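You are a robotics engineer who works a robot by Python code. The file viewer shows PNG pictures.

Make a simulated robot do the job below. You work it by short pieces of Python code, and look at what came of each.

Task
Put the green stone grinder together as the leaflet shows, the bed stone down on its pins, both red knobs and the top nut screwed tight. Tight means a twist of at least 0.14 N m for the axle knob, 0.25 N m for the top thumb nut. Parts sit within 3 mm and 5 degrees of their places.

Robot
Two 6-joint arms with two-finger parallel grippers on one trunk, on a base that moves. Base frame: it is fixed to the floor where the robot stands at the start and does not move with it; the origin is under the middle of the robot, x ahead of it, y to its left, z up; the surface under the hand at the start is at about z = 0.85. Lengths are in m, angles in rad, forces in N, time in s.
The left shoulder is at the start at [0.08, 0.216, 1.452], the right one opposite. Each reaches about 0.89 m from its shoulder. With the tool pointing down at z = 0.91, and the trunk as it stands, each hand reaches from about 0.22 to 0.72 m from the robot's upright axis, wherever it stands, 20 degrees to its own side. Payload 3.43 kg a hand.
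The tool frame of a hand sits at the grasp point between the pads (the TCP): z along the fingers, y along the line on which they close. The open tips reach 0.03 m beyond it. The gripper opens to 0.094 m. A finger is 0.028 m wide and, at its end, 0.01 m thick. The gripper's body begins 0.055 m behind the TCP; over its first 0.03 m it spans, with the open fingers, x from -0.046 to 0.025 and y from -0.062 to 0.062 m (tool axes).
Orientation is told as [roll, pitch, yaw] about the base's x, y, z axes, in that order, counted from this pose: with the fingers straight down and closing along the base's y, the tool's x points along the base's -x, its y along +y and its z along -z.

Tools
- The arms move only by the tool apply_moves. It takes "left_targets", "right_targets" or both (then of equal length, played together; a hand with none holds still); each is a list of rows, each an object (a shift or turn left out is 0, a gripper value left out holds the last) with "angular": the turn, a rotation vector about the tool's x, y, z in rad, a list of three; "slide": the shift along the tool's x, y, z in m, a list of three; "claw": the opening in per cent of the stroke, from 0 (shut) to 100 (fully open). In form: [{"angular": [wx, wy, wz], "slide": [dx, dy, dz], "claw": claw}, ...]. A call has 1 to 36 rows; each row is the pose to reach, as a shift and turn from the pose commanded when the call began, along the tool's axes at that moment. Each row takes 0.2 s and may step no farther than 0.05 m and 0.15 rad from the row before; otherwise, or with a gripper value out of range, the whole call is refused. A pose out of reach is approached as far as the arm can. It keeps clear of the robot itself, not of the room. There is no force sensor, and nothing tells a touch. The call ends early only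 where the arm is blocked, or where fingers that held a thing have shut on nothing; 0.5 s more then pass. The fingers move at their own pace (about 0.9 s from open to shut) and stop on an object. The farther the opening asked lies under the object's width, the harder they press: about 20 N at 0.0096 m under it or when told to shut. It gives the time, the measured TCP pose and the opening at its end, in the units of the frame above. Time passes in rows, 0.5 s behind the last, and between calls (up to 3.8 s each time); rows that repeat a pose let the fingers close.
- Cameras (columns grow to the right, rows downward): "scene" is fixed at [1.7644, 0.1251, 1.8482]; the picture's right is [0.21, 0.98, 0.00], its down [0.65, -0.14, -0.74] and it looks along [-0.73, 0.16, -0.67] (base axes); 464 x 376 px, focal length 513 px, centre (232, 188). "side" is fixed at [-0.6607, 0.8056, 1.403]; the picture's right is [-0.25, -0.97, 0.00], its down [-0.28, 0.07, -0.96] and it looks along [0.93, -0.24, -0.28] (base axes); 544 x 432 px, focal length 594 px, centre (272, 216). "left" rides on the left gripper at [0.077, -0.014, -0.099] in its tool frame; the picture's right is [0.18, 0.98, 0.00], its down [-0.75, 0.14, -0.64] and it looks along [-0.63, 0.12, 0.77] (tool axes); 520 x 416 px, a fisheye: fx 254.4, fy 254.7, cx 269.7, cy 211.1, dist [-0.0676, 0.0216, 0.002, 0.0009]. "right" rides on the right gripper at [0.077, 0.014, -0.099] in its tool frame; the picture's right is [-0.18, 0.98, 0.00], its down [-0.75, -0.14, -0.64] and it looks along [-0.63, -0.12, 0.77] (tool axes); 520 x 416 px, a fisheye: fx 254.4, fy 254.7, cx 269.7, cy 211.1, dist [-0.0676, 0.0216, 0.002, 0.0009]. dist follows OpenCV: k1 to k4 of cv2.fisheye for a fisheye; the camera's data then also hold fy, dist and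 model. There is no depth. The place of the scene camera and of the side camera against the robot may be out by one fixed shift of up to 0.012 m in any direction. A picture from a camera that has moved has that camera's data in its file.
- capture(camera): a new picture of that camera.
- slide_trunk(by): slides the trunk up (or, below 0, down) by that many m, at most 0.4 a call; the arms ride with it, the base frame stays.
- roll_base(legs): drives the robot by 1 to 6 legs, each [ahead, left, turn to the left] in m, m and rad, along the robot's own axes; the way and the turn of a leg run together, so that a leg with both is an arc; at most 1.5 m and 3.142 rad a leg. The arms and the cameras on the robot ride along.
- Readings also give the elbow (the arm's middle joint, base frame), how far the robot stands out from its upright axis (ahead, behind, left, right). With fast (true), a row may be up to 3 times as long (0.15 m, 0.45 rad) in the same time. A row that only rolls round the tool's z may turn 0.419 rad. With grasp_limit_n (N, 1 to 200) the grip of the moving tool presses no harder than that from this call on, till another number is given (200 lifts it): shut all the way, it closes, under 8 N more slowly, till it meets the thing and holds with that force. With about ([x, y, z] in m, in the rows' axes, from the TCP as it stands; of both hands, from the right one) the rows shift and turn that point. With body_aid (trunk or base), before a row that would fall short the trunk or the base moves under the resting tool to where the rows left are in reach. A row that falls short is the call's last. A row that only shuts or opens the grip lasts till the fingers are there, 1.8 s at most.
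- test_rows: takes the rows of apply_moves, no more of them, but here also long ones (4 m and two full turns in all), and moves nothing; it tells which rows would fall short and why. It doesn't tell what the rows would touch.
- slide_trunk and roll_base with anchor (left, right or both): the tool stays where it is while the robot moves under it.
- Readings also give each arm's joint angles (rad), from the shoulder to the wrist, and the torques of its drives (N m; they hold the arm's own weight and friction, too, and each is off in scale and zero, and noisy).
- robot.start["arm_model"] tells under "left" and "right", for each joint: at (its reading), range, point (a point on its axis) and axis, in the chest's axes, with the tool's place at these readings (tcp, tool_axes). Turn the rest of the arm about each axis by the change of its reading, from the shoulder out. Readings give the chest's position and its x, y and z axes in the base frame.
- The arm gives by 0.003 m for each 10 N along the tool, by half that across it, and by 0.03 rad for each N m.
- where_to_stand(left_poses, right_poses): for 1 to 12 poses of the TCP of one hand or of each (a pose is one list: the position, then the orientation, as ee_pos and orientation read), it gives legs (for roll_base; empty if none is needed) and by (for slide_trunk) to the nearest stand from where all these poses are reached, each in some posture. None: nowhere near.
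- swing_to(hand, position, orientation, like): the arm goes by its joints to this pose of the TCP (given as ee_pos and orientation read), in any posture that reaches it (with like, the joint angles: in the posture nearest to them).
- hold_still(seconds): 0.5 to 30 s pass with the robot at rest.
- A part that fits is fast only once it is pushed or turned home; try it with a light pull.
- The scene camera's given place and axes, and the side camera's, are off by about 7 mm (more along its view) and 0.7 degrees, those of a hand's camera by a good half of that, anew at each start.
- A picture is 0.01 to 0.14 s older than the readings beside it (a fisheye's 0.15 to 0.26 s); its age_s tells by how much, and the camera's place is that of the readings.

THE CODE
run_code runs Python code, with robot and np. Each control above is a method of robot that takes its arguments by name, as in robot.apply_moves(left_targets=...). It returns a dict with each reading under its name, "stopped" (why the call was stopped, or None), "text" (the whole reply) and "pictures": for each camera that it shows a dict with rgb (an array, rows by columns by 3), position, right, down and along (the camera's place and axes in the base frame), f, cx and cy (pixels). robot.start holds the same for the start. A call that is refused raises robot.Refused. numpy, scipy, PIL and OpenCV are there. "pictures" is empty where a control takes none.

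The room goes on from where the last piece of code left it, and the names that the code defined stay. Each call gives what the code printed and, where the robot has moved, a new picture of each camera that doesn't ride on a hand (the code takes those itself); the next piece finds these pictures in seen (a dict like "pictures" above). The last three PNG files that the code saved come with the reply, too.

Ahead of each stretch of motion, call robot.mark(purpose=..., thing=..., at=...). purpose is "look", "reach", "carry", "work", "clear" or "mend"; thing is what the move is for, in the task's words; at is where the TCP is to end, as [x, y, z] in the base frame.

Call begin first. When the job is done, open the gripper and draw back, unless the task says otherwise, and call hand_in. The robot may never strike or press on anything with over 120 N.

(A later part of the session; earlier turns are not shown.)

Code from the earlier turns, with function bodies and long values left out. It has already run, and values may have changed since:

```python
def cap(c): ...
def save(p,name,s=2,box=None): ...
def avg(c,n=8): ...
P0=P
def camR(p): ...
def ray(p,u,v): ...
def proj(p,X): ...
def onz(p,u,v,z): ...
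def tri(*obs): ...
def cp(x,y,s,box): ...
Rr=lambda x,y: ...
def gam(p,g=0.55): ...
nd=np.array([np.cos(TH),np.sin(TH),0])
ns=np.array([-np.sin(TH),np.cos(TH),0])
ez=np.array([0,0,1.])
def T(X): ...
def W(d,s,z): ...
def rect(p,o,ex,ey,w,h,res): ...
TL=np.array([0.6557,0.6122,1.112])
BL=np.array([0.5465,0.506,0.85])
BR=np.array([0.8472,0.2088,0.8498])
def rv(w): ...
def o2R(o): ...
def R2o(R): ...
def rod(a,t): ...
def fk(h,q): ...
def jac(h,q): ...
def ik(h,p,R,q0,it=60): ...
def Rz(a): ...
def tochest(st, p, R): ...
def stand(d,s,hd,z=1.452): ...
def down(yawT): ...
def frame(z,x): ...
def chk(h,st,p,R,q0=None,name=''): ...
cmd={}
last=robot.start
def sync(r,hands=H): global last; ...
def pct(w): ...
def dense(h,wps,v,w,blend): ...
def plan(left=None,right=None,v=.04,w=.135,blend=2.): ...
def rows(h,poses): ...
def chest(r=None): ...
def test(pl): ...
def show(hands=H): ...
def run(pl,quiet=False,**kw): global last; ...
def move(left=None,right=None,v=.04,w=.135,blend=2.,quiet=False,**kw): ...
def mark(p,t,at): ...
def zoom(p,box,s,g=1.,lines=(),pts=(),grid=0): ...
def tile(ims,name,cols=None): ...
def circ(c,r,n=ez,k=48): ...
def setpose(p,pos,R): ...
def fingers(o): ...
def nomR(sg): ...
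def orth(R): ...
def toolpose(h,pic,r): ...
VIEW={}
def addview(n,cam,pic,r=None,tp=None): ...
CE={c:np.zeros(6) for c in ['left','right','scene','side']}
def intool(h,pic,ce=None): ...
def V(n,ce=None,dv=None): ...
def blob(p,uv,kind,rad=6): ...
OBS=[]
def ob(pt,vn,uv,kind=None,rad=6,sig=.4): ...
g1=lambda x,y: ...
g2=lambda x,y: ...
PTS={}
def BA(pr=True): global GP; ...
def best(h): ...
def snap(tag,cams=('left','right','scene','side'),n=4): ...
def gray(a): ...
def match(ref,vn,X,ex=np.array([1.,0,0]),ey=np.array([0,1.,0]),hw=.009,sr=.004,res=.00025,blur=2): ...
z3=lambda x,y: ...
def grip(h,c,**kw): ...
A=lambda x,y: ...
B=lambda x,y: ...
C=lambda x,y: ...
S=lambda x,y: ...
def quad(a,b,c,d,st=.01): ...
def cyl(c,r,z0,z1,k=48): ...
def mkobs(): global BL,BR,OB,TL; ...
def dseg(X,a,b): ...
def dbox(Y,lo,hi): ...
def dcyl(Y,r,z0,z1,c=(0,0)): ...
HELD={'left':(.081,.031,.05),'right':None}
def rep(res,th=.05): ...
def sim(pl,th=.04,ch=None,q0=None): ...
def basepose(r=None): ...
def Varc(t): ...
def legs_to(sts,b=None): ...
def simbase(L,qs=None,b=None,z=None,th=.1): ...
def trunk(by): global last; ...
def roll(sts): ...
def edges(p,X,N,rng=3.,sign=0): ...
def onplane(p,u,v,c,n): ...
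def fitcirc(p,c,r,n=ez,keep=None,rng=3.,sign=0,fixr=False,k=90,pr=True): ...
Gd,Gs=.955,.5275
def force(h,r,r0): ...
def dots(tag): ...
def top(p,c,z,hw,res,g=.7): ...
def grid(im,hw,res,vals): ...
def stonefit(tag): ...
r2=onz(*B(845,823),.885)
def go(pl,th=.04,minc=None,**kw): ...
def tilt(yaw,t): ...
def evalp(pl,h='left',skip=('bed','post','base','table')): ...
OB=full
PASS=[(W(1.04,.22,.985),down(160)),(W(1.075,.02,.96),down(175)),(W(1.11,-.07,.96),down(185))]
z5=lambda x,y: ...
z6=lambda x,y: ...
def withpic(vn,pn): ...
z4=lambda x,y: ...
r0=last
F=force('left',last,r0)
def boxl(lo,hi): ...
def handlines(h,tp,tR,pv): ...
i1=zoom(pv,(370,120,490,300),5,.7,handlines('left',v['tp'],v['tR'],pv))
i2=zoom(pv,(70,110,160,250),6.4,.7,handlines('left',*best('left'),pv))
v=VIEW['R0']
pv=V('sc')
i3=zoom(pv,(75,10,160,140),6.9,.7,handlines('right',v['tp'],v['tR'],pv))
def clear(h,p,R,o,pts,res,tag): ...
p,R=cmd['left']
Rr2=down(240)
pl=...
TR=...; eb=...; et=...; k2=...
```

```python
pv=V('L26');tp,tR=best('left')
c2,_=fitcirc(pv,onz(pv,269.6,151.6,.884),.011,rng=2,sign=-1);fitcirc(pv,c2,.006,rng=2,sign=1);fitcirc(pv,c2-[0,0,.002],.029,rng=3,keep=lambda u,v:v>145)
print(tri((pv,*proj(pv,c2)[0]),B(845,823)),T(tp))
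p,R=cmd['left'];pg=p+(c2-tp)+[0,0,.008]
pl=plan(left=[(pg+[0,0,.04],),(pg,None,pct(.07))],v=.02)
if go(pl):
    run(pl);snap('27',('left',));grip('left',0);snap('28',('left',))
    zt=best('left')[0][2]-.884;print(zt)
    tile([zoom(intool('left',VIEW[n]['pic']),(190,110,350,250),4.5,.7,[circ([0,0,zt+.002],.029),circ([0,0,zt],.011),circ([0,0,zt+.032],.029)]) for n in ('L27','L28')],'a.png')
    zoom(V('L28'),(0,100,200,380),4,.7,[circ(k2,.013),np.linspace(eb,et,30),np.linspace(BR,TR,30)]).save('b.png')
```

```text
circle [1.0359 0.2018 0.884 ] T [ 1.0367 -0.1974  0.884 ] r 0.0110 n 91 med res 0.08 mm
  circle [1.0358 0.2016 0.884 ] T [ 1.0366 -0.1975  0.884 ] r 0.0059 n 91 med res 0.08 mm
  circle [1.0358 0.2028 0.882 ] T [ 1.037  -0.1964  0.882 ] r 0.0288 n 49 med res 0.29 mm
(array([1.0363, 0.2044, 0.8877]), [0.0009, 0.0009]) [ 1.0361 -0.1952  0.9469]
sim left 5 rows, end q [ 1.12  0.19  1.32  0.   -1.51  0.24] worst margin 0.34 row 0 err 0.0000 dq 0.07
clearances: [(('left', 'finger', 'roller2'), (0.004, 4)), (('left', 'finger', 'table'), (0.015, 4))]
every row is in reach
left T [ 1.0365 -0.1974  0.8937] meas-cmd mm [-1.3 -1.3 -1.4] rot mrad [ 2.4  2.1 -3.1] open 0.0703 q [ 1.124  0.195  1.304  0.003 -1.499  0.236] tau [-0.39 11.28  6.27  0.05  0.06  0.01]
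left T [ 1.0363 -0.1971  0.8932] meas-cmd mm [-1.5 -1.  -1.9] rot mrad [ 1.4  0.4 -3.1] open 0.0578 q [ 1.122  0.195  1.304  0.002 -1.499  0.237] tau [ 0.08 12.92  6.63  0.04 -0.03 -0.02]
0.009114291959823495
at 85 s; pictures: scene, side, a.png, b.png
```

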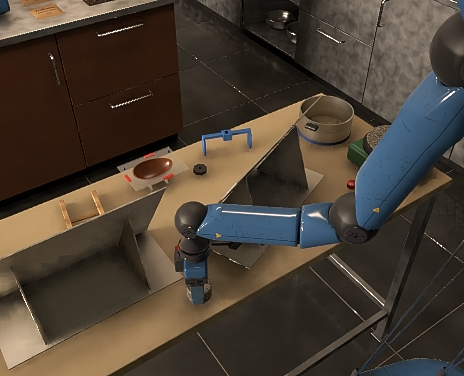

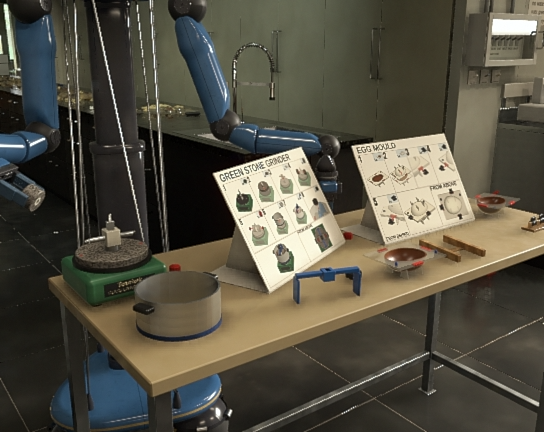

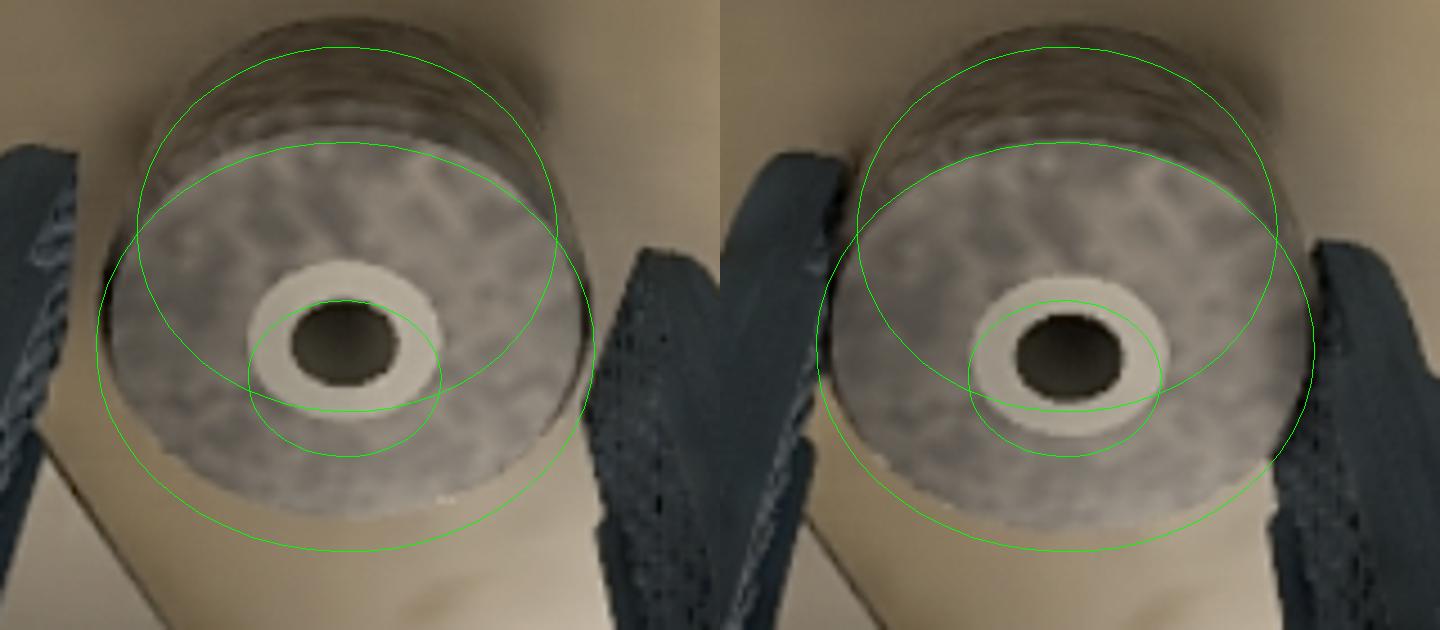

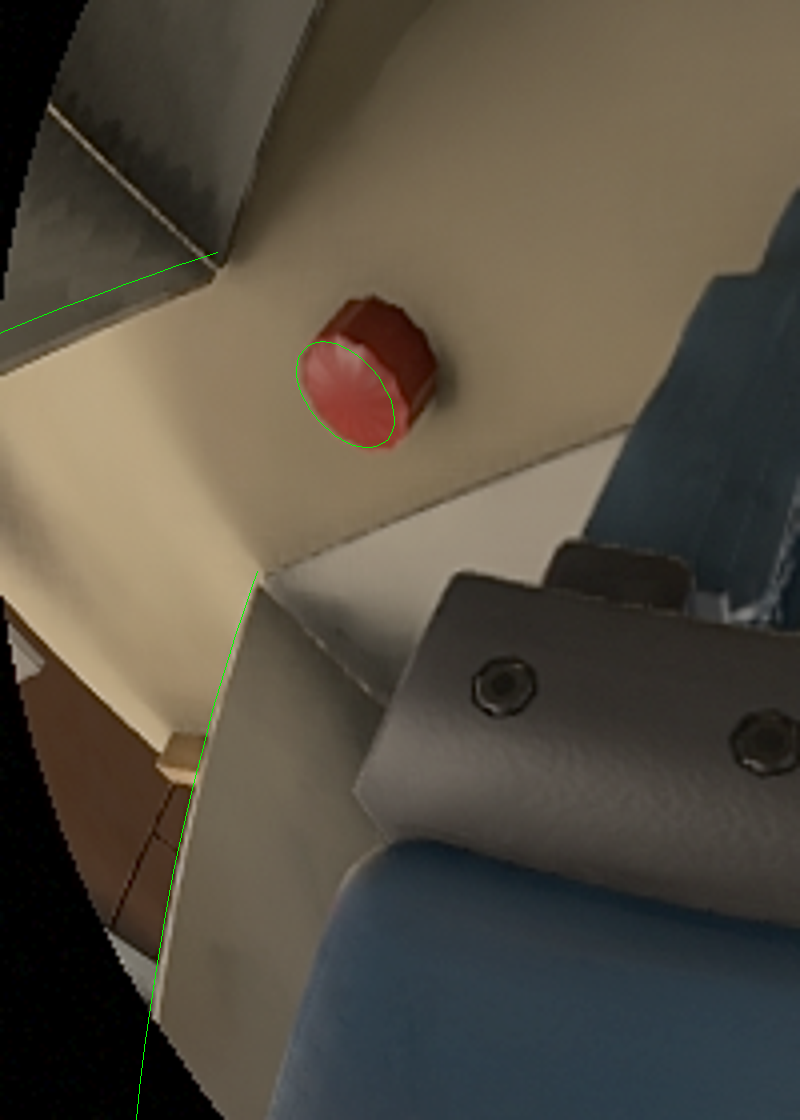

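```python
snap('28b',('left',));print(np.abs(VIEW['L28b']['pic']['rgb'].astype(int)-VIEW['L28']['pic']['rgb']).mean(),VIEW['L28b']['pic']['position'],VIEW['L28']['pic']['position'],[VIEW[n]['pic']['age_s'] for n in ('L26','L27','L28','L28b')])
def rollerfit(h,vn,zt=.009):
    pt=intool(h,VIEW[vn]['pic']);uv=blob(pt,proj(pt,[0,0,zt])[0],'dark',16);c=onz(pt,*uv,zt)
    c,r=fitcirc(pt,c,.011,rng=2.5,sign=-1,pr=False);print(vn,'bush',c,'r %.5f'%r);return c,r
for h,n in (('left','L27'),('left','L28'),('right','R10'),('right','R11'),('right','R12'),('right','R13'),('right','R15'),('right','R26')): rollerfit(h,n)
for n in ('R9','R10','R11','L26','L27','L28'):
    pv=V(n);v=VIEW[n];c=v['tp'].copy();c[2]=.885;c=onz(pv,*blob(pv,proj(pv,c)[0],'dark',16),.885);print(n,v['tp'][2],end='');fitcirc(pv,c,.011,rng=2.5,sign=-1)
del OB['roller2'];HELD['left']=(.029,.008,.043)
OB['knob1']=cyl(PTS['knob1'],.014,.85,.865,12)
RL=frame(ns,ez);RR=frame(-ns,ez);ZA=.974
def side(sg,t,a=0): # tool pointing along sg*s, t deg below horizontal, a deg toward -d
    t,a=np.radians([t,a]);return frame(np.cos(t)*(sg*np.cos(a)*ns-np.sin(a)*nd)-np.sin(t)*ez,ez)
p,R=cmd['left']
pl=plan(left=[(p+[0,0,.03],None,None,.025),(W(1.11,-.07,.96),down(235)),(W(1.075,.03,.96),down(245)),(W(1.03,.24,.975),side(1,55,10)),(W(.956,.375,.985),RL),(W(.956,.40,ZA+.002),RL,None,.015)],v=.045)
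go(pl,.06)
```

```text
0.47391518737672583 [1.0331 0.28   0.9923] [1.0331 0.28   0.9923] [0.203, 0.214, 0.227, 0.227]
L27 bush [ 0.0052 -0.001   0.009 ] r 0.01071
L28 bush [ 0.0033 -0.0001  0.009 ] r 0.01099
R10 bush [ 0.     -0.0033  0.009 ] r 0.01127
R11 bush [-0.0029 -0.0004  0.009 ] r 0.01125
R12 bush [-0.0029 -0.0004  0.009 ] r 0.01126
R13 bush [0.001  0.0004 0.009 ] r 0.01214
R15 bush [0.0008 0.0006 0.009 ] r 0.01205
R26 bush [0.0005 0.0008 0.009 ] r 0.01183
R9 0.9319183223130154  circle [0.5115 0.5462 0.885 ] T [0.6777 0.3172 0.885 ] r 0.0110 n 91 med res 0.07 mm
R10 0.892600564706518  circle [0.5101 0.5456 0.885 ] T [0.6762 0.3171 0.885 ] r 0.0111 n 91 med res 0.06 mm
R11 0.8918343825977278  circle [0.5108 0.5451 0.885 ] T [0.6767 0.3164 0.885 ] r 0.0110 n 91 med res 0.05 mm
L26 0.9469043034799947  circle [1.0359 0.2022 0.885 ] T [ 1.0369 -0.1969  0.885 ] r 0.0109 n 91 med res 0.08 mm
L27 0.8936118820599316  circle [1.0358 0.2072 0.885 ] T [ 1.0386 -0.1923  0.885 ] r 0.0107 n 91 med res 0.07 mm
L28 0.8931142919598235  circle [1.0361 0.2057 0.885 ] T [ 1.0384 -0.1938  0.885 ] r 0.0109 n 91 med res 0.07 mm
sim left 25 rows, end q [ 0.08  0.24  0.81  1.69 -1.37  1.05] worst margin 0.22 row 9 err 0.0000 dq 0.22
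clearances: [(('left', 'held', 'bed'), (0.005, 24)), (('left', 'held', 'table'), (0.008, 0)), (('left', 'held', 'base'), (0.018, 24)), (('left', 'finger', 'table'), (0.021, 0)), (('left', 'held', 'hub'), (0.023, 24)), (('left', 'finger', 'bed'), (0.026, 24)), (('left', 'finger', 'base'), (0.034, 24)), (('left', 'body', 'gusset'), (0.036, 21)), (('left', 'finger', 'hub'), (0.038, 24)), (('left', 'wrist', 'gusset'), (0.039, 24)), (('left', 'wrist', 'leaf'), (0.043, 17)), (('left', 'body', 'leaf'), (0.053, 4)), (('left', 'fore', 'leaf'), (0.054, 2)), (('left', 'cam', 'leaf'), (0.057, 20))]
left hand would fall short: row 7 (row 7: the arm would meet the robot's body; short by 0.009 m and 0.017 rad; another posture of the arm reaches the last pose; with body_aid the robot looks for a place from which the rows are in reach)
at 85 s; pictures: scene, side
```

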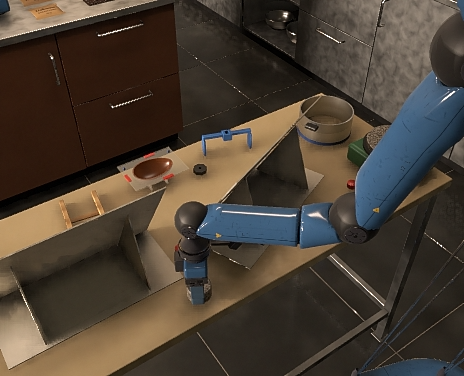

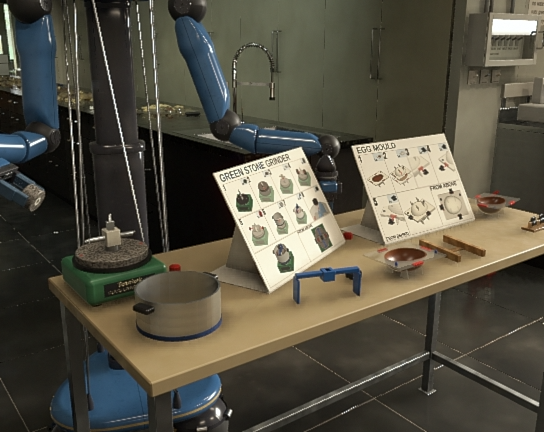

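```python
for n in ('L24','L16','L3','L1'): VIEW[n]['sig']=(.0018,.0025)
BA(False);print(CE['left'],CE['right'],{n:T(PTS[n]) for n in ['dA','dB','posttop','pin1','pin2']})
pl=plan(left=[(p+[0,0,.03],None,None,.025),(W(1.10,-.07,.96),down(235)),(W(1.065,.03,.96),down(245)),(W(1.03,.24,.975),side(1,55,10)),(W(.958,.375,.982),RL),(W(.956,.405,ZA-.001),RL,None,.015),(W(.956,.408,ZA-.001),RL,None,.003)],v=.045)
if go(pl):
    mark('carry','roller stone (near axle)',W(Gd,Gs-.061,ZA-.003));run(pl);snap('29')
    axl=[np.linspace(W(Gd,Gs-.0615,ZA),W(Gd,Gs+.0615,ZA),20),circ(W(Gd,Gs-.0525,ZA),.0055,ns),circ(W(Gd,Gs+.0525,ZA),.0055,ns)]
    zoom(V('L29'),(190,20,350,240),5,.7,axl).save('a.png')
    tile([zoom(withpic('R15','R29'),(180,0,360,120),5,.7,axl),zoom(V('sd29'),(70,190,180,280),8,.7,axl)],'c.png')
```

```text
[-0.0013  0.0012  0.0033 -0.0006  0.0007 -0.0047] [-0.0006 -0.0004  0.0007 -0.003  -0.005  -0.0007] {'dA': array([0.9546, 0.4559, 0.9443]), 'dB': array([0.9546, 0.6003, 0.9441]), 'posttop': array([0.9549, 0.527 , 1.0271]), 'pin1': array([0.9549, 0.5798, 0.9339]), 'pin2': array([0.9544, 0.4755, 0.9332])}
sim left 26 rows, end q [ 0.06  0.26  0.78  1.7  -1.35  1.02] worst margin 0.22 row 8 err 0.0000 dq 0.21
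clearances: [(('left', 'held', 'bed'), (0.0, 24)), (('left', 'held', 'table'), (0.008, 0)), (('left', 'held', 'base'), (0.015, 24)), (('left', 'held', 'hub'), (0.015, 25)), (('left', 'finger', 'bed'), (0.018, 25)), (('left', 'finger', 'table'), (0.021, 0)), (('left', 'finger', 'base'), (0.03, 24)), (('left', 'finger', 'hub'), (0.031, 25)), (('left', 'body', 'gusset'), (0.037, 21)), (('left', 'wrist', 'gusset'), (0.038, 24))]
every row is in reach
left T [0.9553 0.4063 0.9724] meas-cmd mm [-0.7 -1.7 -0.6] rot mrad [-1.6 -2.3 -3.7] open 0.0578 q [ 0.066  0.267  0.768  1.698 -1.36   1.021] tau [ 0.19 12.52  6.2   1.31 -0.9   0.03]
at 90 s; pictures: scene, side, a.png, c.png
```

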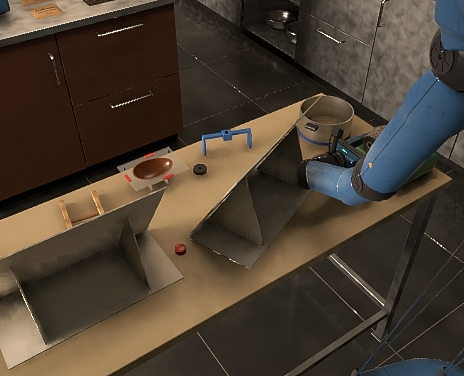

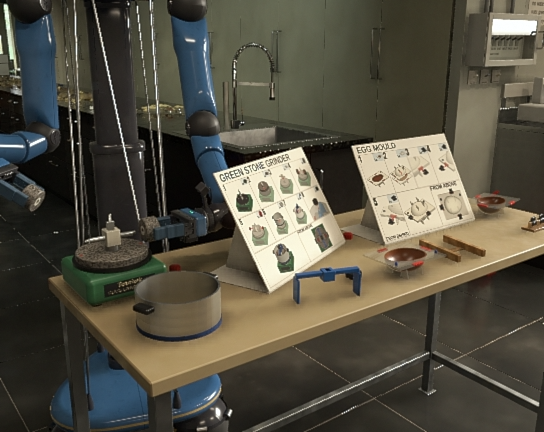

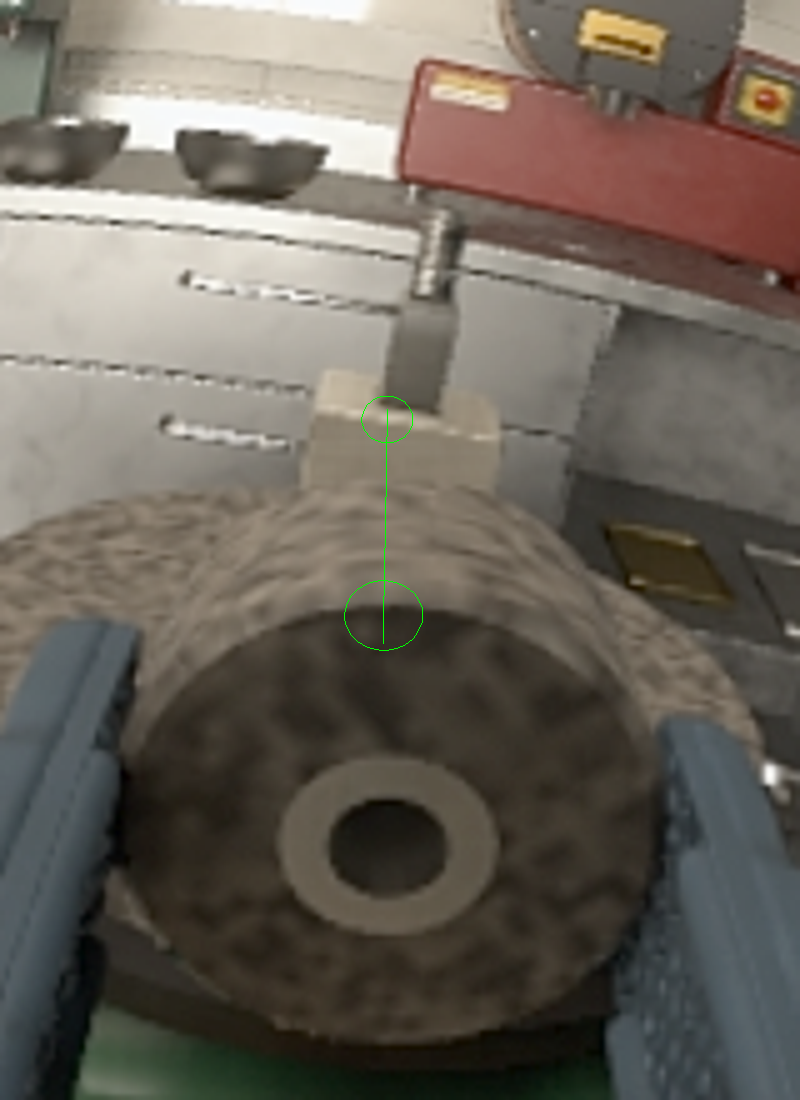

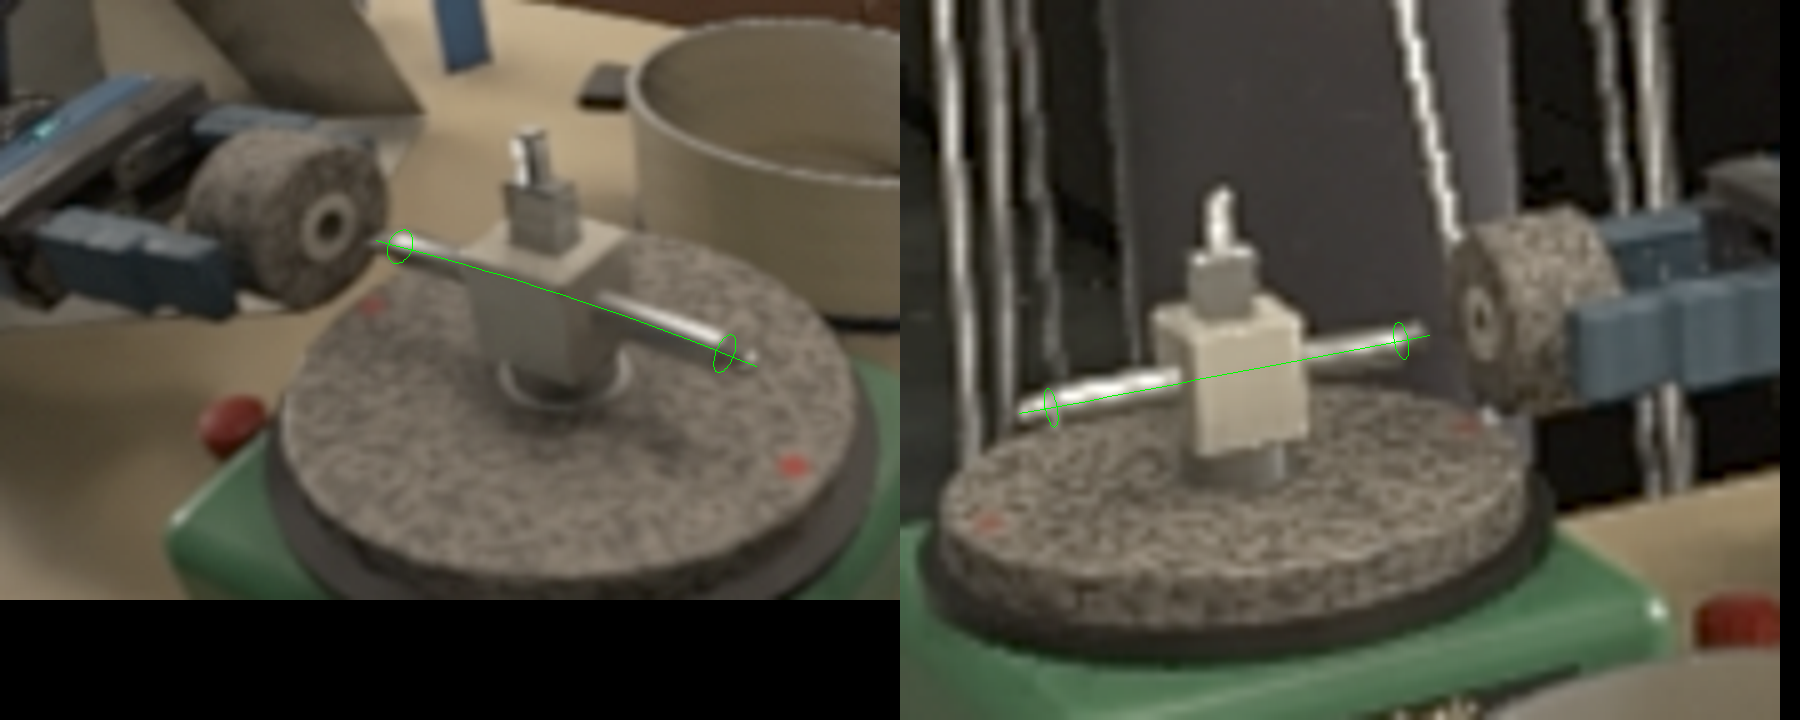

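```python
snap('29b',n=8)
pR=withpic('R15','R29b');pS=V('sd29b');tp,tR=best('left')
pt=intool('left',VIEW['L29b']['pic']);cb,rb=fitcirc(pt,[.0033,0,.009],.011,rng=2.5,sign=-1)
bore=tp+tR@(cb+[0,0,.035]);print('bore by arm',T(bore))
cf,_=fitcirc(pR,onplane(pR,245.6,45.2,bore,ns),.011,ns,rng=1.5,sign=-1,fixr=False)
cf2,_=fitcirc(pR,cf,.006,ns,rng=1.5,sign=1)
print('bore tri',T(tri((pR,*proj(pR,cf2)[0]),(pS,70+581/8,190+317/8))[0]))
print('tip tri',T(tri((pR,180+378/5,241/5),(pS,70+528/8,190+332/8))[0]))
print('post in L',T(onplane(V('L29b'),190+443/5,20+212/5,W(Gd,Gs,0),ns)),T(onplane(V('L29b'),190+431/5,20+299/5,W(Gd,Gs,0),ns)))
print('hub corners',[T(onplane(V('L29b'),190+x/5,20+y/5,W(Gd,Gs-.016,0),ns)) for x,y in [(313,405),(503,435)]])
cube=[l@np.array([nd,ns,ez]) for l in boxl([Gd-.016,Gs-.016,ZA-.016],[Gd+.016,Gs+.016,ZA+.016])]
tile([zoom(pR,(225,20,305,80),10,.7,[circ(bore,.011,ns),np.array([W(Gd,Gs-.09,ZA),W(Gd,Gs,ZA)])]),zoom(pS,(100,205,160,250),13.3,.7,[circ(bore,.011,ns),np.array([W(Gd,Gs-.09,ZA),W(Gd,Gs,ZA)])])],'a.png')
zoom(V('L29b'),(230,50,320,150),9,.7,cube+[circ(W(Gd,Gs,1.026),.004)]).save('b.png')
```

```text
circle [ 0.0033 -0.0001  0.009 ] T [ 0.003  -0.0013  0.009 ] r 0.0110 n 91 med res 0.06 mm
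bore by arm [0.9557 0.4509 0.9753]
  circle [0.722  0.7744 0.9775] T [0.9579 0.4509 0.9775] r 0.0113 n 91 med res 0.19 mm
  circle [0.7219 0.7743 0.9776] T [0.9578 0.4509 0.9776] r 0.0048 n 91 med res 0.04 mm
bore tri [0.9563 0.4491 0.9762]
tip tri [0.9554 0.4666 0.9747]
post in L [0.9543 0.5275 1.028 ] [0.9555 0.5275 1.012 ]
hub corners [array([0.9395, 0.5115, 0.9933]), array([0.9705, 0.5115, 0.994 ])]
at 90 s; pictures: a.png, b.png
```

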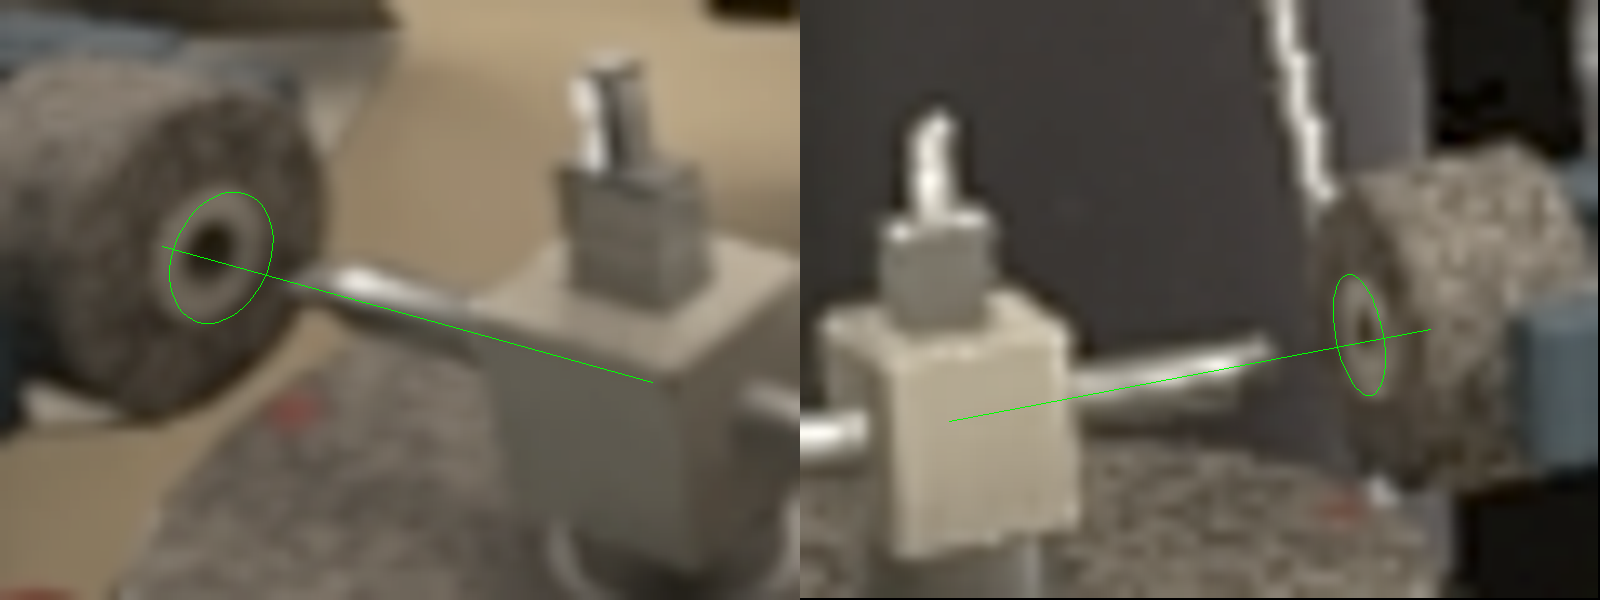

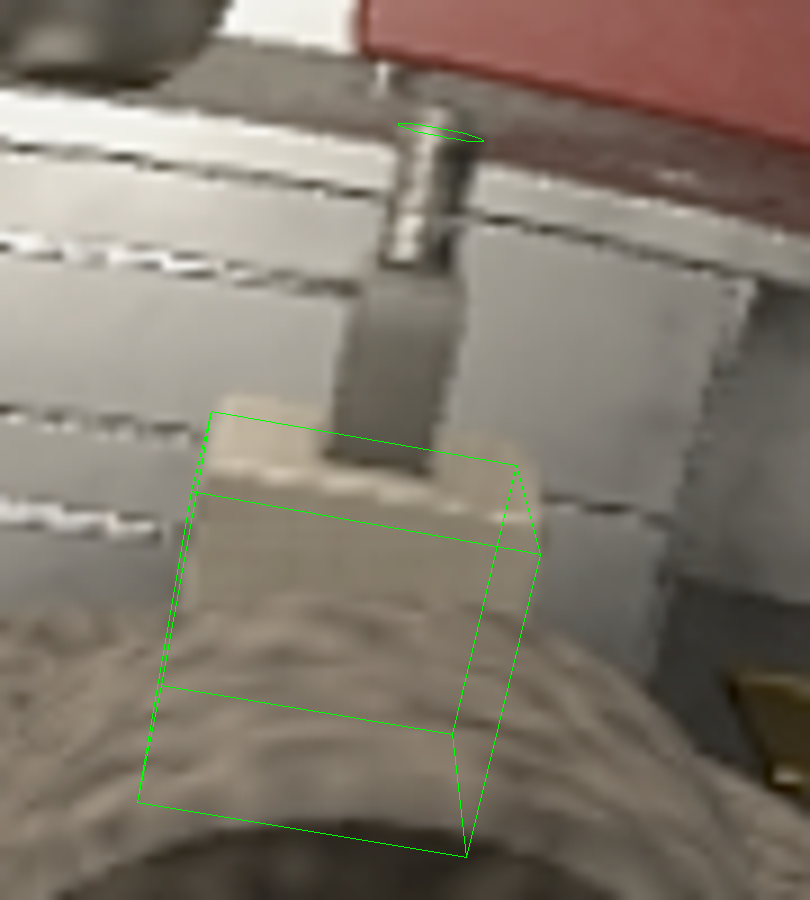

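```python
r0=last;p=cmd['left'][0]+W(-.0008,0,-.0012)
move(left=[(p+.008*ns,None,None,.008),(p+.031*ns,None,None,.005)]);F=force('left',last,r0);print('F',F)
if F[1]>-2.5:
    move(left=[(p+.055*ns,None,None,.008),(p+.0615*ns,None,None,.003)]);print('F',force('left',last,r0))
snap('30')
zoom(V('L30'),(190,40,350,260),4,.7).save('a.png')
tile([zoom(withpic('R15','R30'),(180,0,360,120),5,.7,axl),zoom(V('sd30'),(70,190,180,280),8,.7,axl)],'c.png')
```

```text
left T [0.9525 0.4356 0.971 ] meas-cmd mm [-2.7 -3.4 -0.8] rot mrad [-1.2 -1.3 -1.7] open 0.0578 q [-0.005  0.314  0.689  1.745 -1.304  0.981] tau [ 0.01 13.43  6.05  1.27 -0.91  0.01]
F [ 0.2446 -0.8135 -0.0153]
left T [0.9551 0.4696 0.9714] meas-cmd mm [-0.1  0.1 -0.4] rot mrad [-1.3 -1.2 -4.7] open 0.0578 q [-0.08   0.363  0.611  1.799 -1.248  0.935] tau [-0.3  14.17  5.86  1.13 -0.81  0.01]
F [ 0.6229 -2.1887  0.621 ]
at 94 s; pictures: scene, side, a.png, c.png
```

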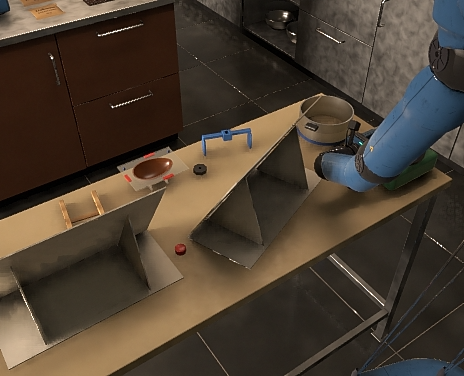

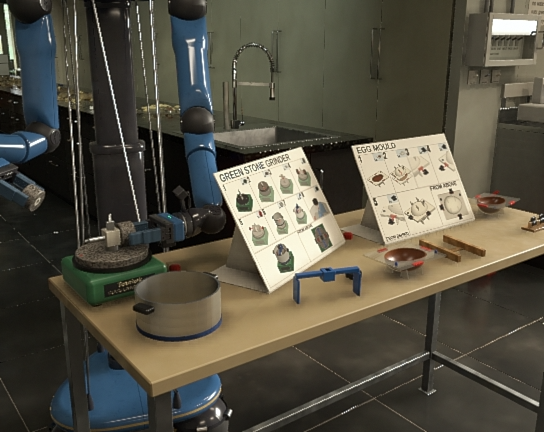

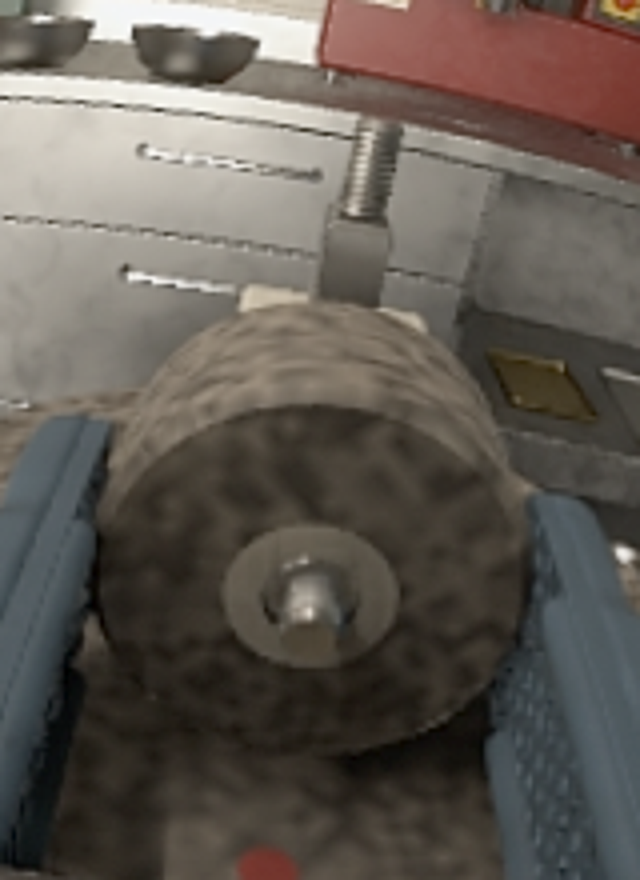

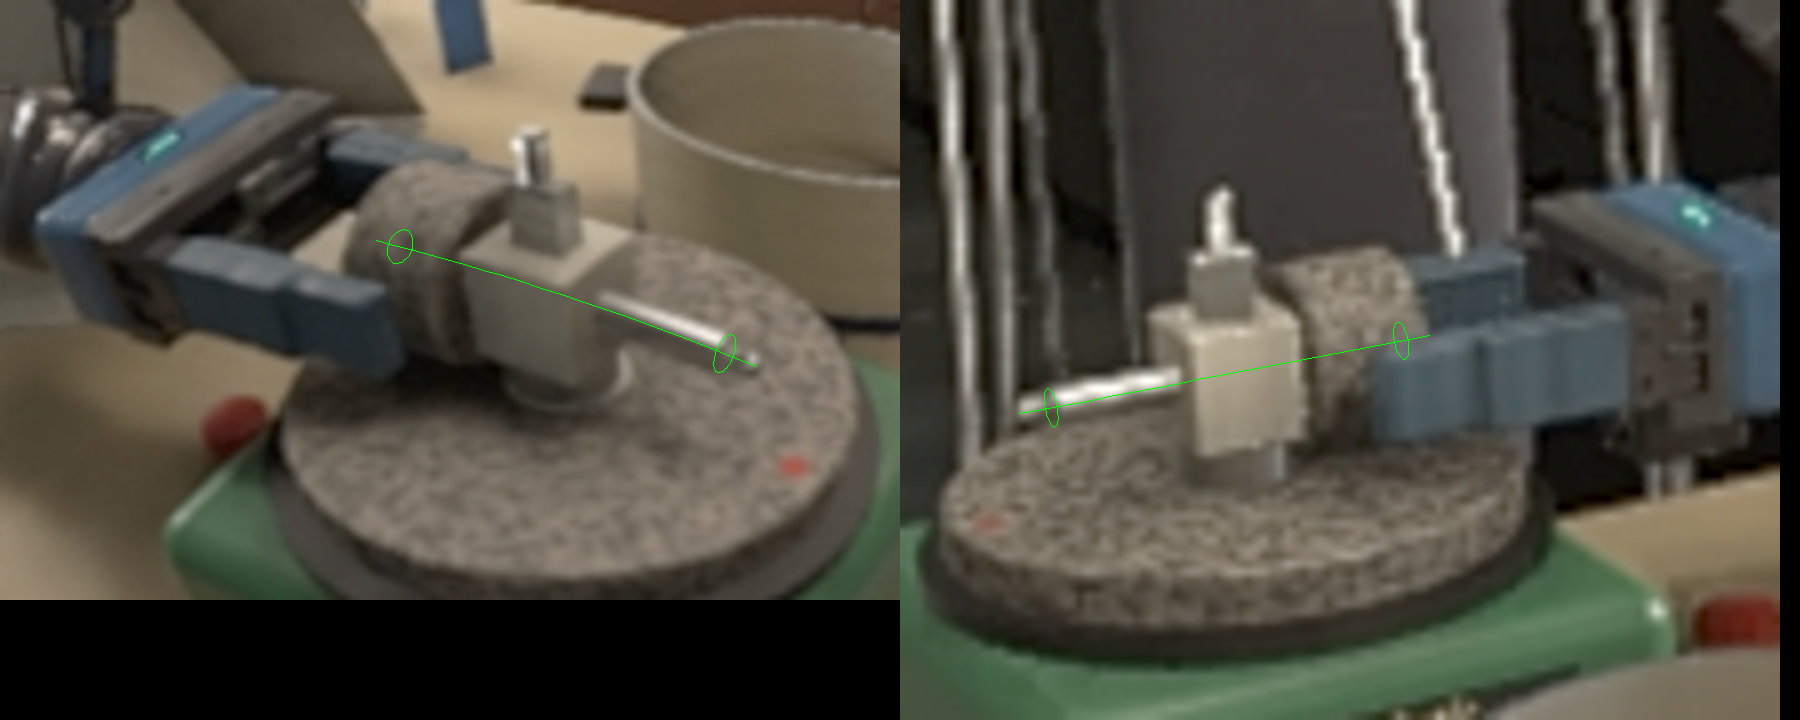

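```python
ob('knob2','L28',(88,198),sig=.7);ob('knob2','sc',B(752,638)[1:],sig=.6);ob('knob2','R0',(345.3,212.8),sig=.8)
ob('BR','L28',(53.3,170),sig=.7);ob('BR','sc',B(795,597)[1:],sig=1);ob('BR','sd',S(1015,745)[1:],sig=1)
ob('eb','L28',(64.3,245.5),sig=.7);ob('eb','sc',B(588,552)[1:],sig=1);ob('eb','R0',(300.5,176),sig=.7)
ob('TR','sd',S(706,84)[1:],sig=.6);ob('et','sd',S(1061,75)[1:],sig=.6);ob('et','sc',B(682,338)[1:],sig=.6)
ob('r2','L27',proj(V('L27'),[1.0358,.2072,.885])[0],sig=.2);ob('r2','sc',B(845,823)[1:],sig=.4)
BA(False)
for n in ['knob2','BR','eb','et','r2']:print(n,T(PTS[n]),[(o[1],round(float(np.linalg.norm(proj(V(o[1]),PTS[n])[0]-o[2])),1)) for o in OBS if o[0]==n])
TR=onz(*S(706,84),1.115);print(T(TR),T(TL+PTS['BR']-BL))
BR=PTS['BR'];eb=PTS['eb'];et=PTS['et'];k2=PTS['knob2'].copy()
Ls=[np.linspace(eb,et,30),np.linspace(BR,TL+BR-BL,30),circ([*k2[:2],.85],.014),circ([*k2[:2],.863],.014)]
zoom(V('L28'),(0,100,200,380),4,.7,Ls).save('a.png')
tile([zoom(V('sd30'),(290,130,400,260),6,.8,Ls),zoom(V('sc30'),(140,170,270,300),6,.7,Ls)],'b.png')
zoom(V('L28'),(65,165,120,220),14,.7,Ls).save('c.png')
```

```text
knob2 [ 0.8965 -0.166   0.8603] [('L28', 0.2), ('sc', 0.7), ('R0', 0.3)]
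BR [ 0.872  -0.1288  0.8554] [('L28', 0.3), ('sc', 2.2), ('sd', 0.7)]
eb [ 0.7841 -0.2038  0.8511] [('L28', 0.1), ('sc', 0.9), ('R0', 0.2)]
et [ 0.9364 -0.2026  1.1157] [('sd', 0.4), ('sc', 0.3)]
r2 [ 1.0377 -0.1937  0.8834] [('L27', 0.0), ('sc', 0.4)]
[ 1.0083 -0.0726  1.115 ] [ 1.0112 -0.0697  1.1203]
at 94 s; pictures: a.png, b.png, c.png
```

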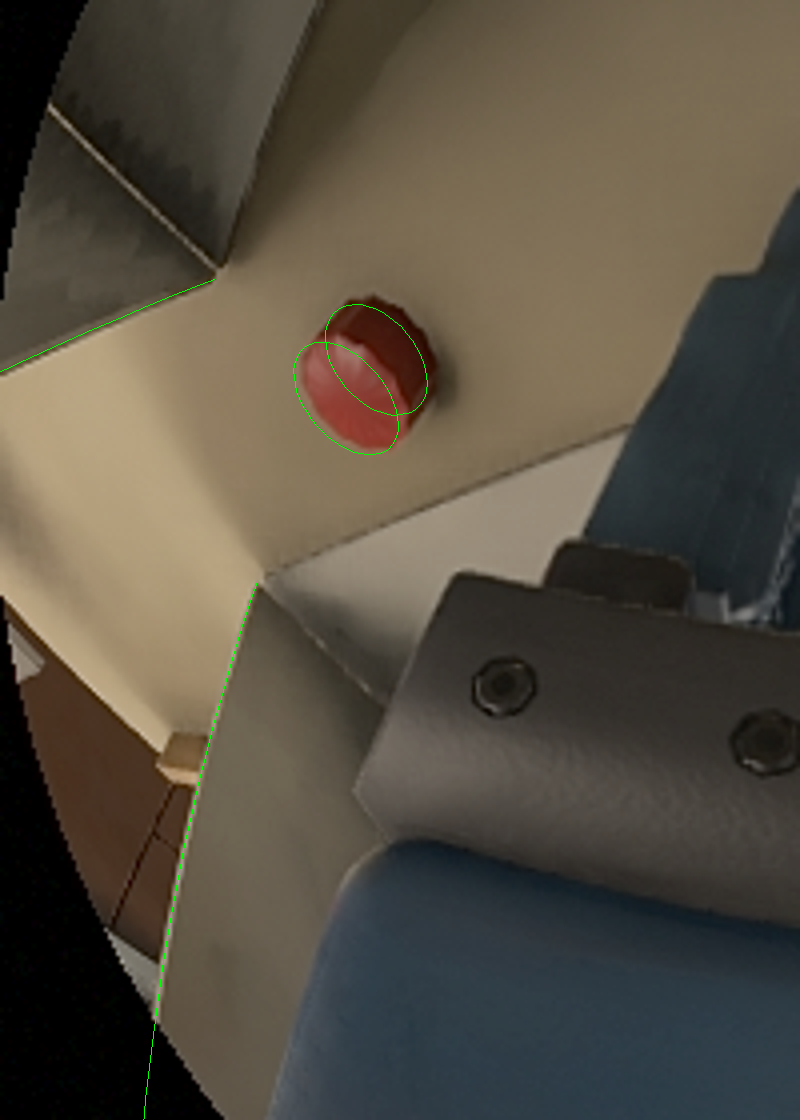

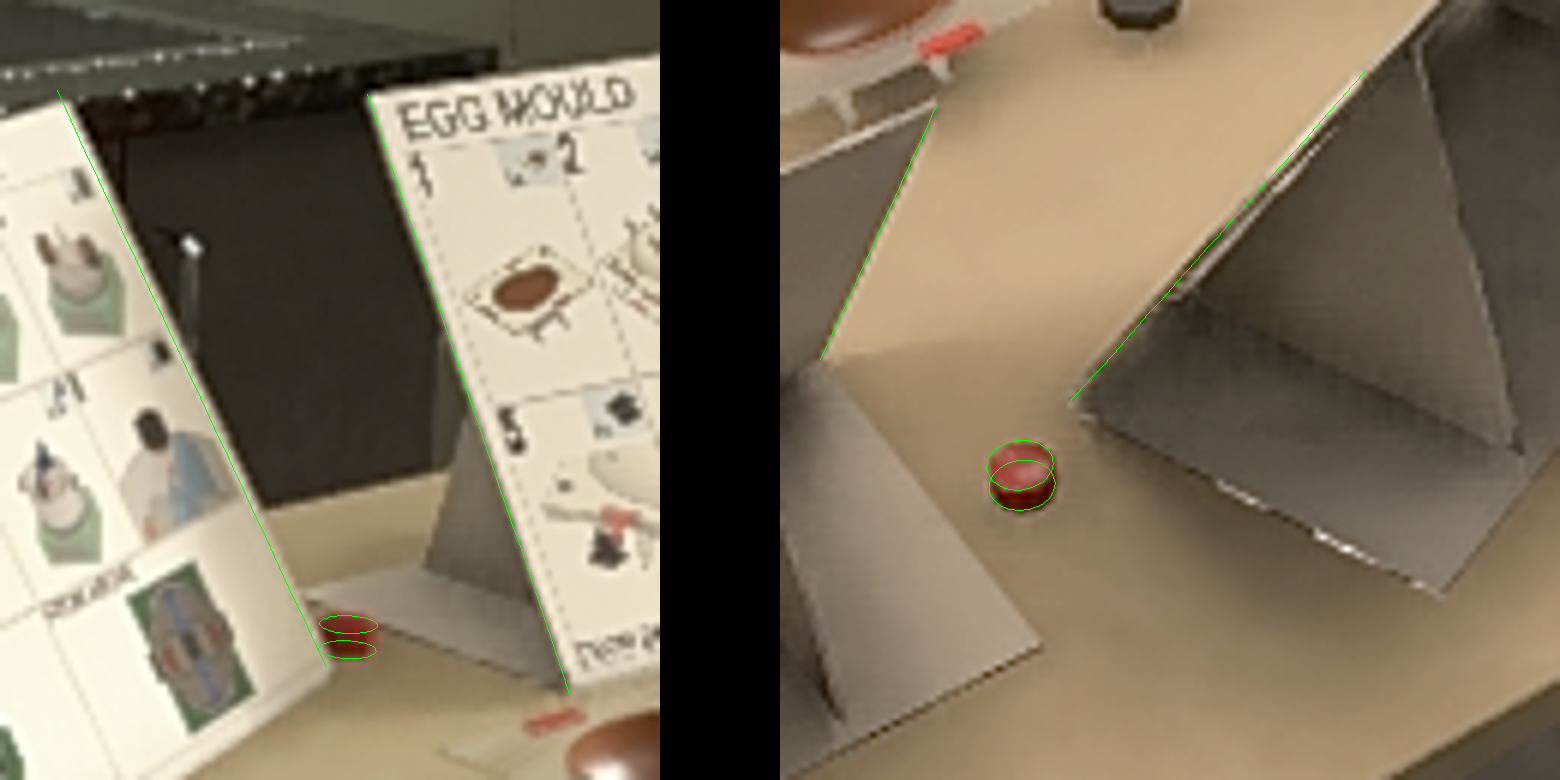

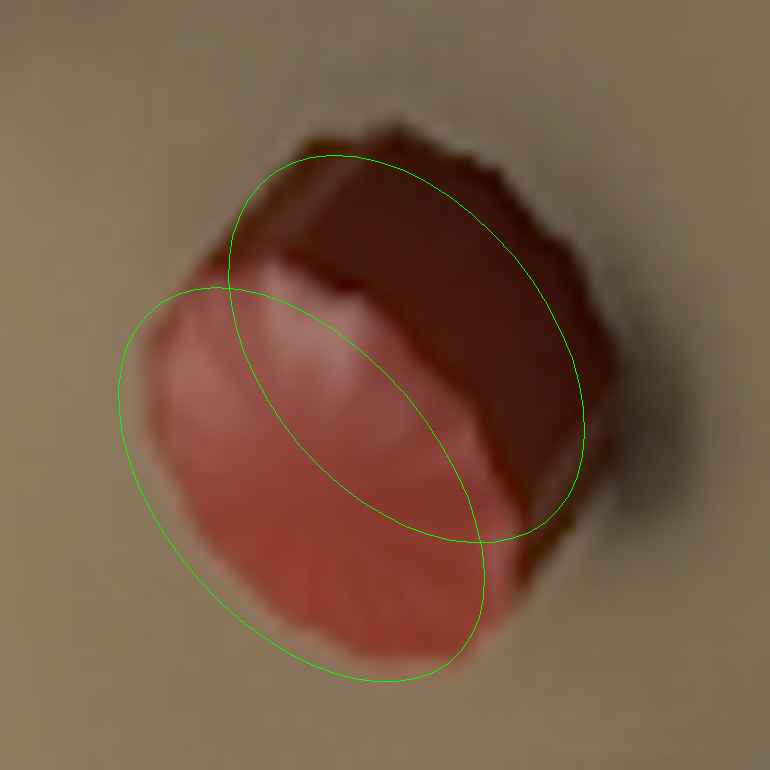

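```python
k2=W(.8985,-.165,.864);TR=W(1.010,-.072,1.116)
OB['leaf']=np.vstack([quad(TL,TR,BR,BL),np.linspace(BR,TR,120)]);OB['egg']=np.vstack([quad(et,et-.42*ns,eb-.42*ns,eb),np.linspace(eb,et,120)])
full=OB;OB={k:full[k] for k in ('leaf','egg')}
far=np.ones((6,3))*9+np.arange(6)[:,None]
for yaw in (150,165,180,195,210,225,240,255,270,285,300,315,330,345,0,15,30,45,60,75,90,105,120,135):
    o_=[]
    for tl in (0,2,4):
        R=rod(nd,-np.radians(tl))@down(yaw);res={};clear('left',W(.8985,-.165,.858)-.024*R[:,2],R,.038,far,res,0)
        o_.append([(k[1],k[2],v[0]) for k,v in sorted(res.items(),key=lambda x:x[1][0])[:2]])
    print(yaw,o_)
OB=full
```

```text
150 [[('wrist', 'egg', -0.002), ('body', 'egg', 0.001)], [('body', 'leaf', 0.002), ('wrist', 'egg', 0.004)], [('body', 'leaf', -0.001), ('body', 'egg', 0.007)]]
165 [[('wrist', 'egg', -0.002), ('body', 'egg', -0.001)], [('body', 'egg', 0.0), ('body', 'leaf', 0.003)], [('body', 'leaf', 0.0), ('body', 'egg', 0.004)]]
180 [[('wrist', 'egg', -0.002), ('body', 'leaf', 0.004)], [('body', 'leaf', 0.001), ('wrist', 'egg', 0.004)], [('body', 'leaf', -0.002), ('finger', 'leaf', 0.005)]]
195 [[('wrist', 'egg', -0.002), ('body', 'leaf', 0.004)], [('body', 'leaf', 0.002), ('wrist', 'egg', 0.004)], [('body', 'leaf', 0.001), ('finger', 'leaf', 0.007)]]
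210 [[('cam', 'leaf', -0.002), ('wrist', 'egg', -0.002)], [('cam', 'leaf', -0.003), ('wrist', 'egg', 0.004)], [('cam', 'leaf', -0.006), ('finger', 'leaf', 0.005)]]
225 [[('cam', 'leaf', -0.016), ('wrist', 'egg', -0.002)], [('cam', 'leaf', -0.014), ('wrist', 'egg', 0.004)], [('cam', 'leaf', -0.013), ('finger', 'leaf', 0.005)]]
240 [[('cam', 'leaf', -0.015), ('wrist', 'egg', -0.002)], [('cam', 'leaf', -0.015), ('wrist', 'egg', 0.004)], [('cam', 'leaf', -0.018), ('wrist', 'egg', 0.011)]]
255 [[('wrist', 'egg', -0.002), ('cam', 'leaf', 0.001)], [('cam', 'leaf', -0.002), ('wrist', 'egg', 0.004)], [('cam', 'leaf', -0.004), ('wrist', 'egg', 0.011)]]
270 [[('wrist', 'egg', -0.002), ('body', 'egg', 0.012)], [('wrist', 'egg', 0.004), ('held', 'leaf', 0.014)], [('wrist', 'egg', 0.011), ('cam', 'leaf', 0.014)]]
285 [[('wrist', 'egg', -0.002), ('body', 'egg', 0.0)], [('wrist', 'egg', 0.004), ('body', 'egg', 0.004)], [('body', 'egg', 0.008), ('wrist', 'egg', 0.011)]]
300 [[('wrist', 'egg', -0.002), ('body', 'egg', -0.001)], [('body', 'egg', 0.001), ('wrist', 'egg', 0.004)], [('body', 'egg', 0.002), ('body', 'leaf', 0.004)]]
315 [[('wrist', 'egg', -0.002), ('body', 'leaf', 0.001)], [('body', 'leaf', -0.001), ('wrist', 'egg', 0.004)], [('body', 'leaf', -0.003), ('body', 'egg', 0.006)]]
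330 [[('wrist', 'egg', -0.002), ('body', 'egg', 0.001)], [('body', 'leaf', 0.002), ('wrist', 'egg', 0.004)], [('body', 'leaf', -0.001), ('body', 'egg', 0.007)]]
345 [[('wrist', 'egg', -0.002), ('body', 'egg', -0.001)], [('body', 'egg', 0.0), ('body', 'leaf', 0.003)], [('body', 'leaf', 0.0), ('body', 'egg', 0.004)]]
0 [[('wrist', 'egg', -0.002), ('body', 'leaf', 0.004)], [('body', 'leaf', 0.001), ('wrist', 'egg', 0.004)], [('body', 'leaf', -0.002), ('finger', 'leaf', 0.005)]]
15 [[('wrist', 'egg', -0.002), ('body', 'leaf', 0.004)], [('body', 'leaf', 0.002), ('wrist', 'egg', 0.004)], [('body', 'leaf', 0.001), ('finger', 'leaf', 0.007)]]
30 [[('wrist', 'egg', -0.002), ('cam', 'egg', 0.0)], [('wrist', 'egg', 0.004), ('cam', 'egg', 0.004)], [('finger', 'leaf', 0.005), ('cam', 'egg', 0.008)]]
45 [[('cam', 'egg', -0.01), ('wrist', 'egg', -0.002)], [('cam', 'egg', -0.008), ('wrist', 'egg', 0.004)], [('cam', 'egg', -0.006), ('body', 'leaf', 0.004)]]
60 [[('cam', 'egg', -0.017), ('wrist', 'egg', -0.002)], [('cam', 'egg', -0.02), ('wrist', 'egg', 0.004)], [('cam', 'egg', -0.019), ('body', 'leaf', 0.003)]]
75 [[('cam', 'egg', -0.003), ('wrist', 'egg', -0.002)], [('cam', 'egg', -0.003), ('wrist', 'egg', 0.004)], [('cam', 'egg', -0.004), ('body', 'leaf', 0.004)]]
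90 [[('wrist', 'egg', -0.002), ('cam', 'egg', 0.004)], [('wrist', 'egg', 0.004), ('body', 'leaf', 0.005)], [('body', 'leaf', 0.002), ('cam', 'egg', 0.007)]]
105 [[('wrist', 'egg', -0.002), ('body', 'egg', 0.0)], [('wrist', 'egg', 0.004), ('body', 'egg', 0.004)], [('body', 'leaf', 0.008), ('body', 'egg', 0.008)]]
120 [[('wrist', 'egg', -0.002), ('body', 'egg', -0.001)], [('body', 'egg', 0.001), ('wrist', 'egg', 0.004)], [('body', 'egg', 0.002), ('body', 'leaf', 0.004)]]
135 [[('wrist', 'egg', -0.002), ('body', 'leaf', 0.001)], [('body', 'leaf', -0.001), ('wrist', 'egg', 0.004)], [('body', 'leaf', -0.003), ('body', 'egg', 0.006)]]
at 94 s; pictures: none, as the robot has not moved
```

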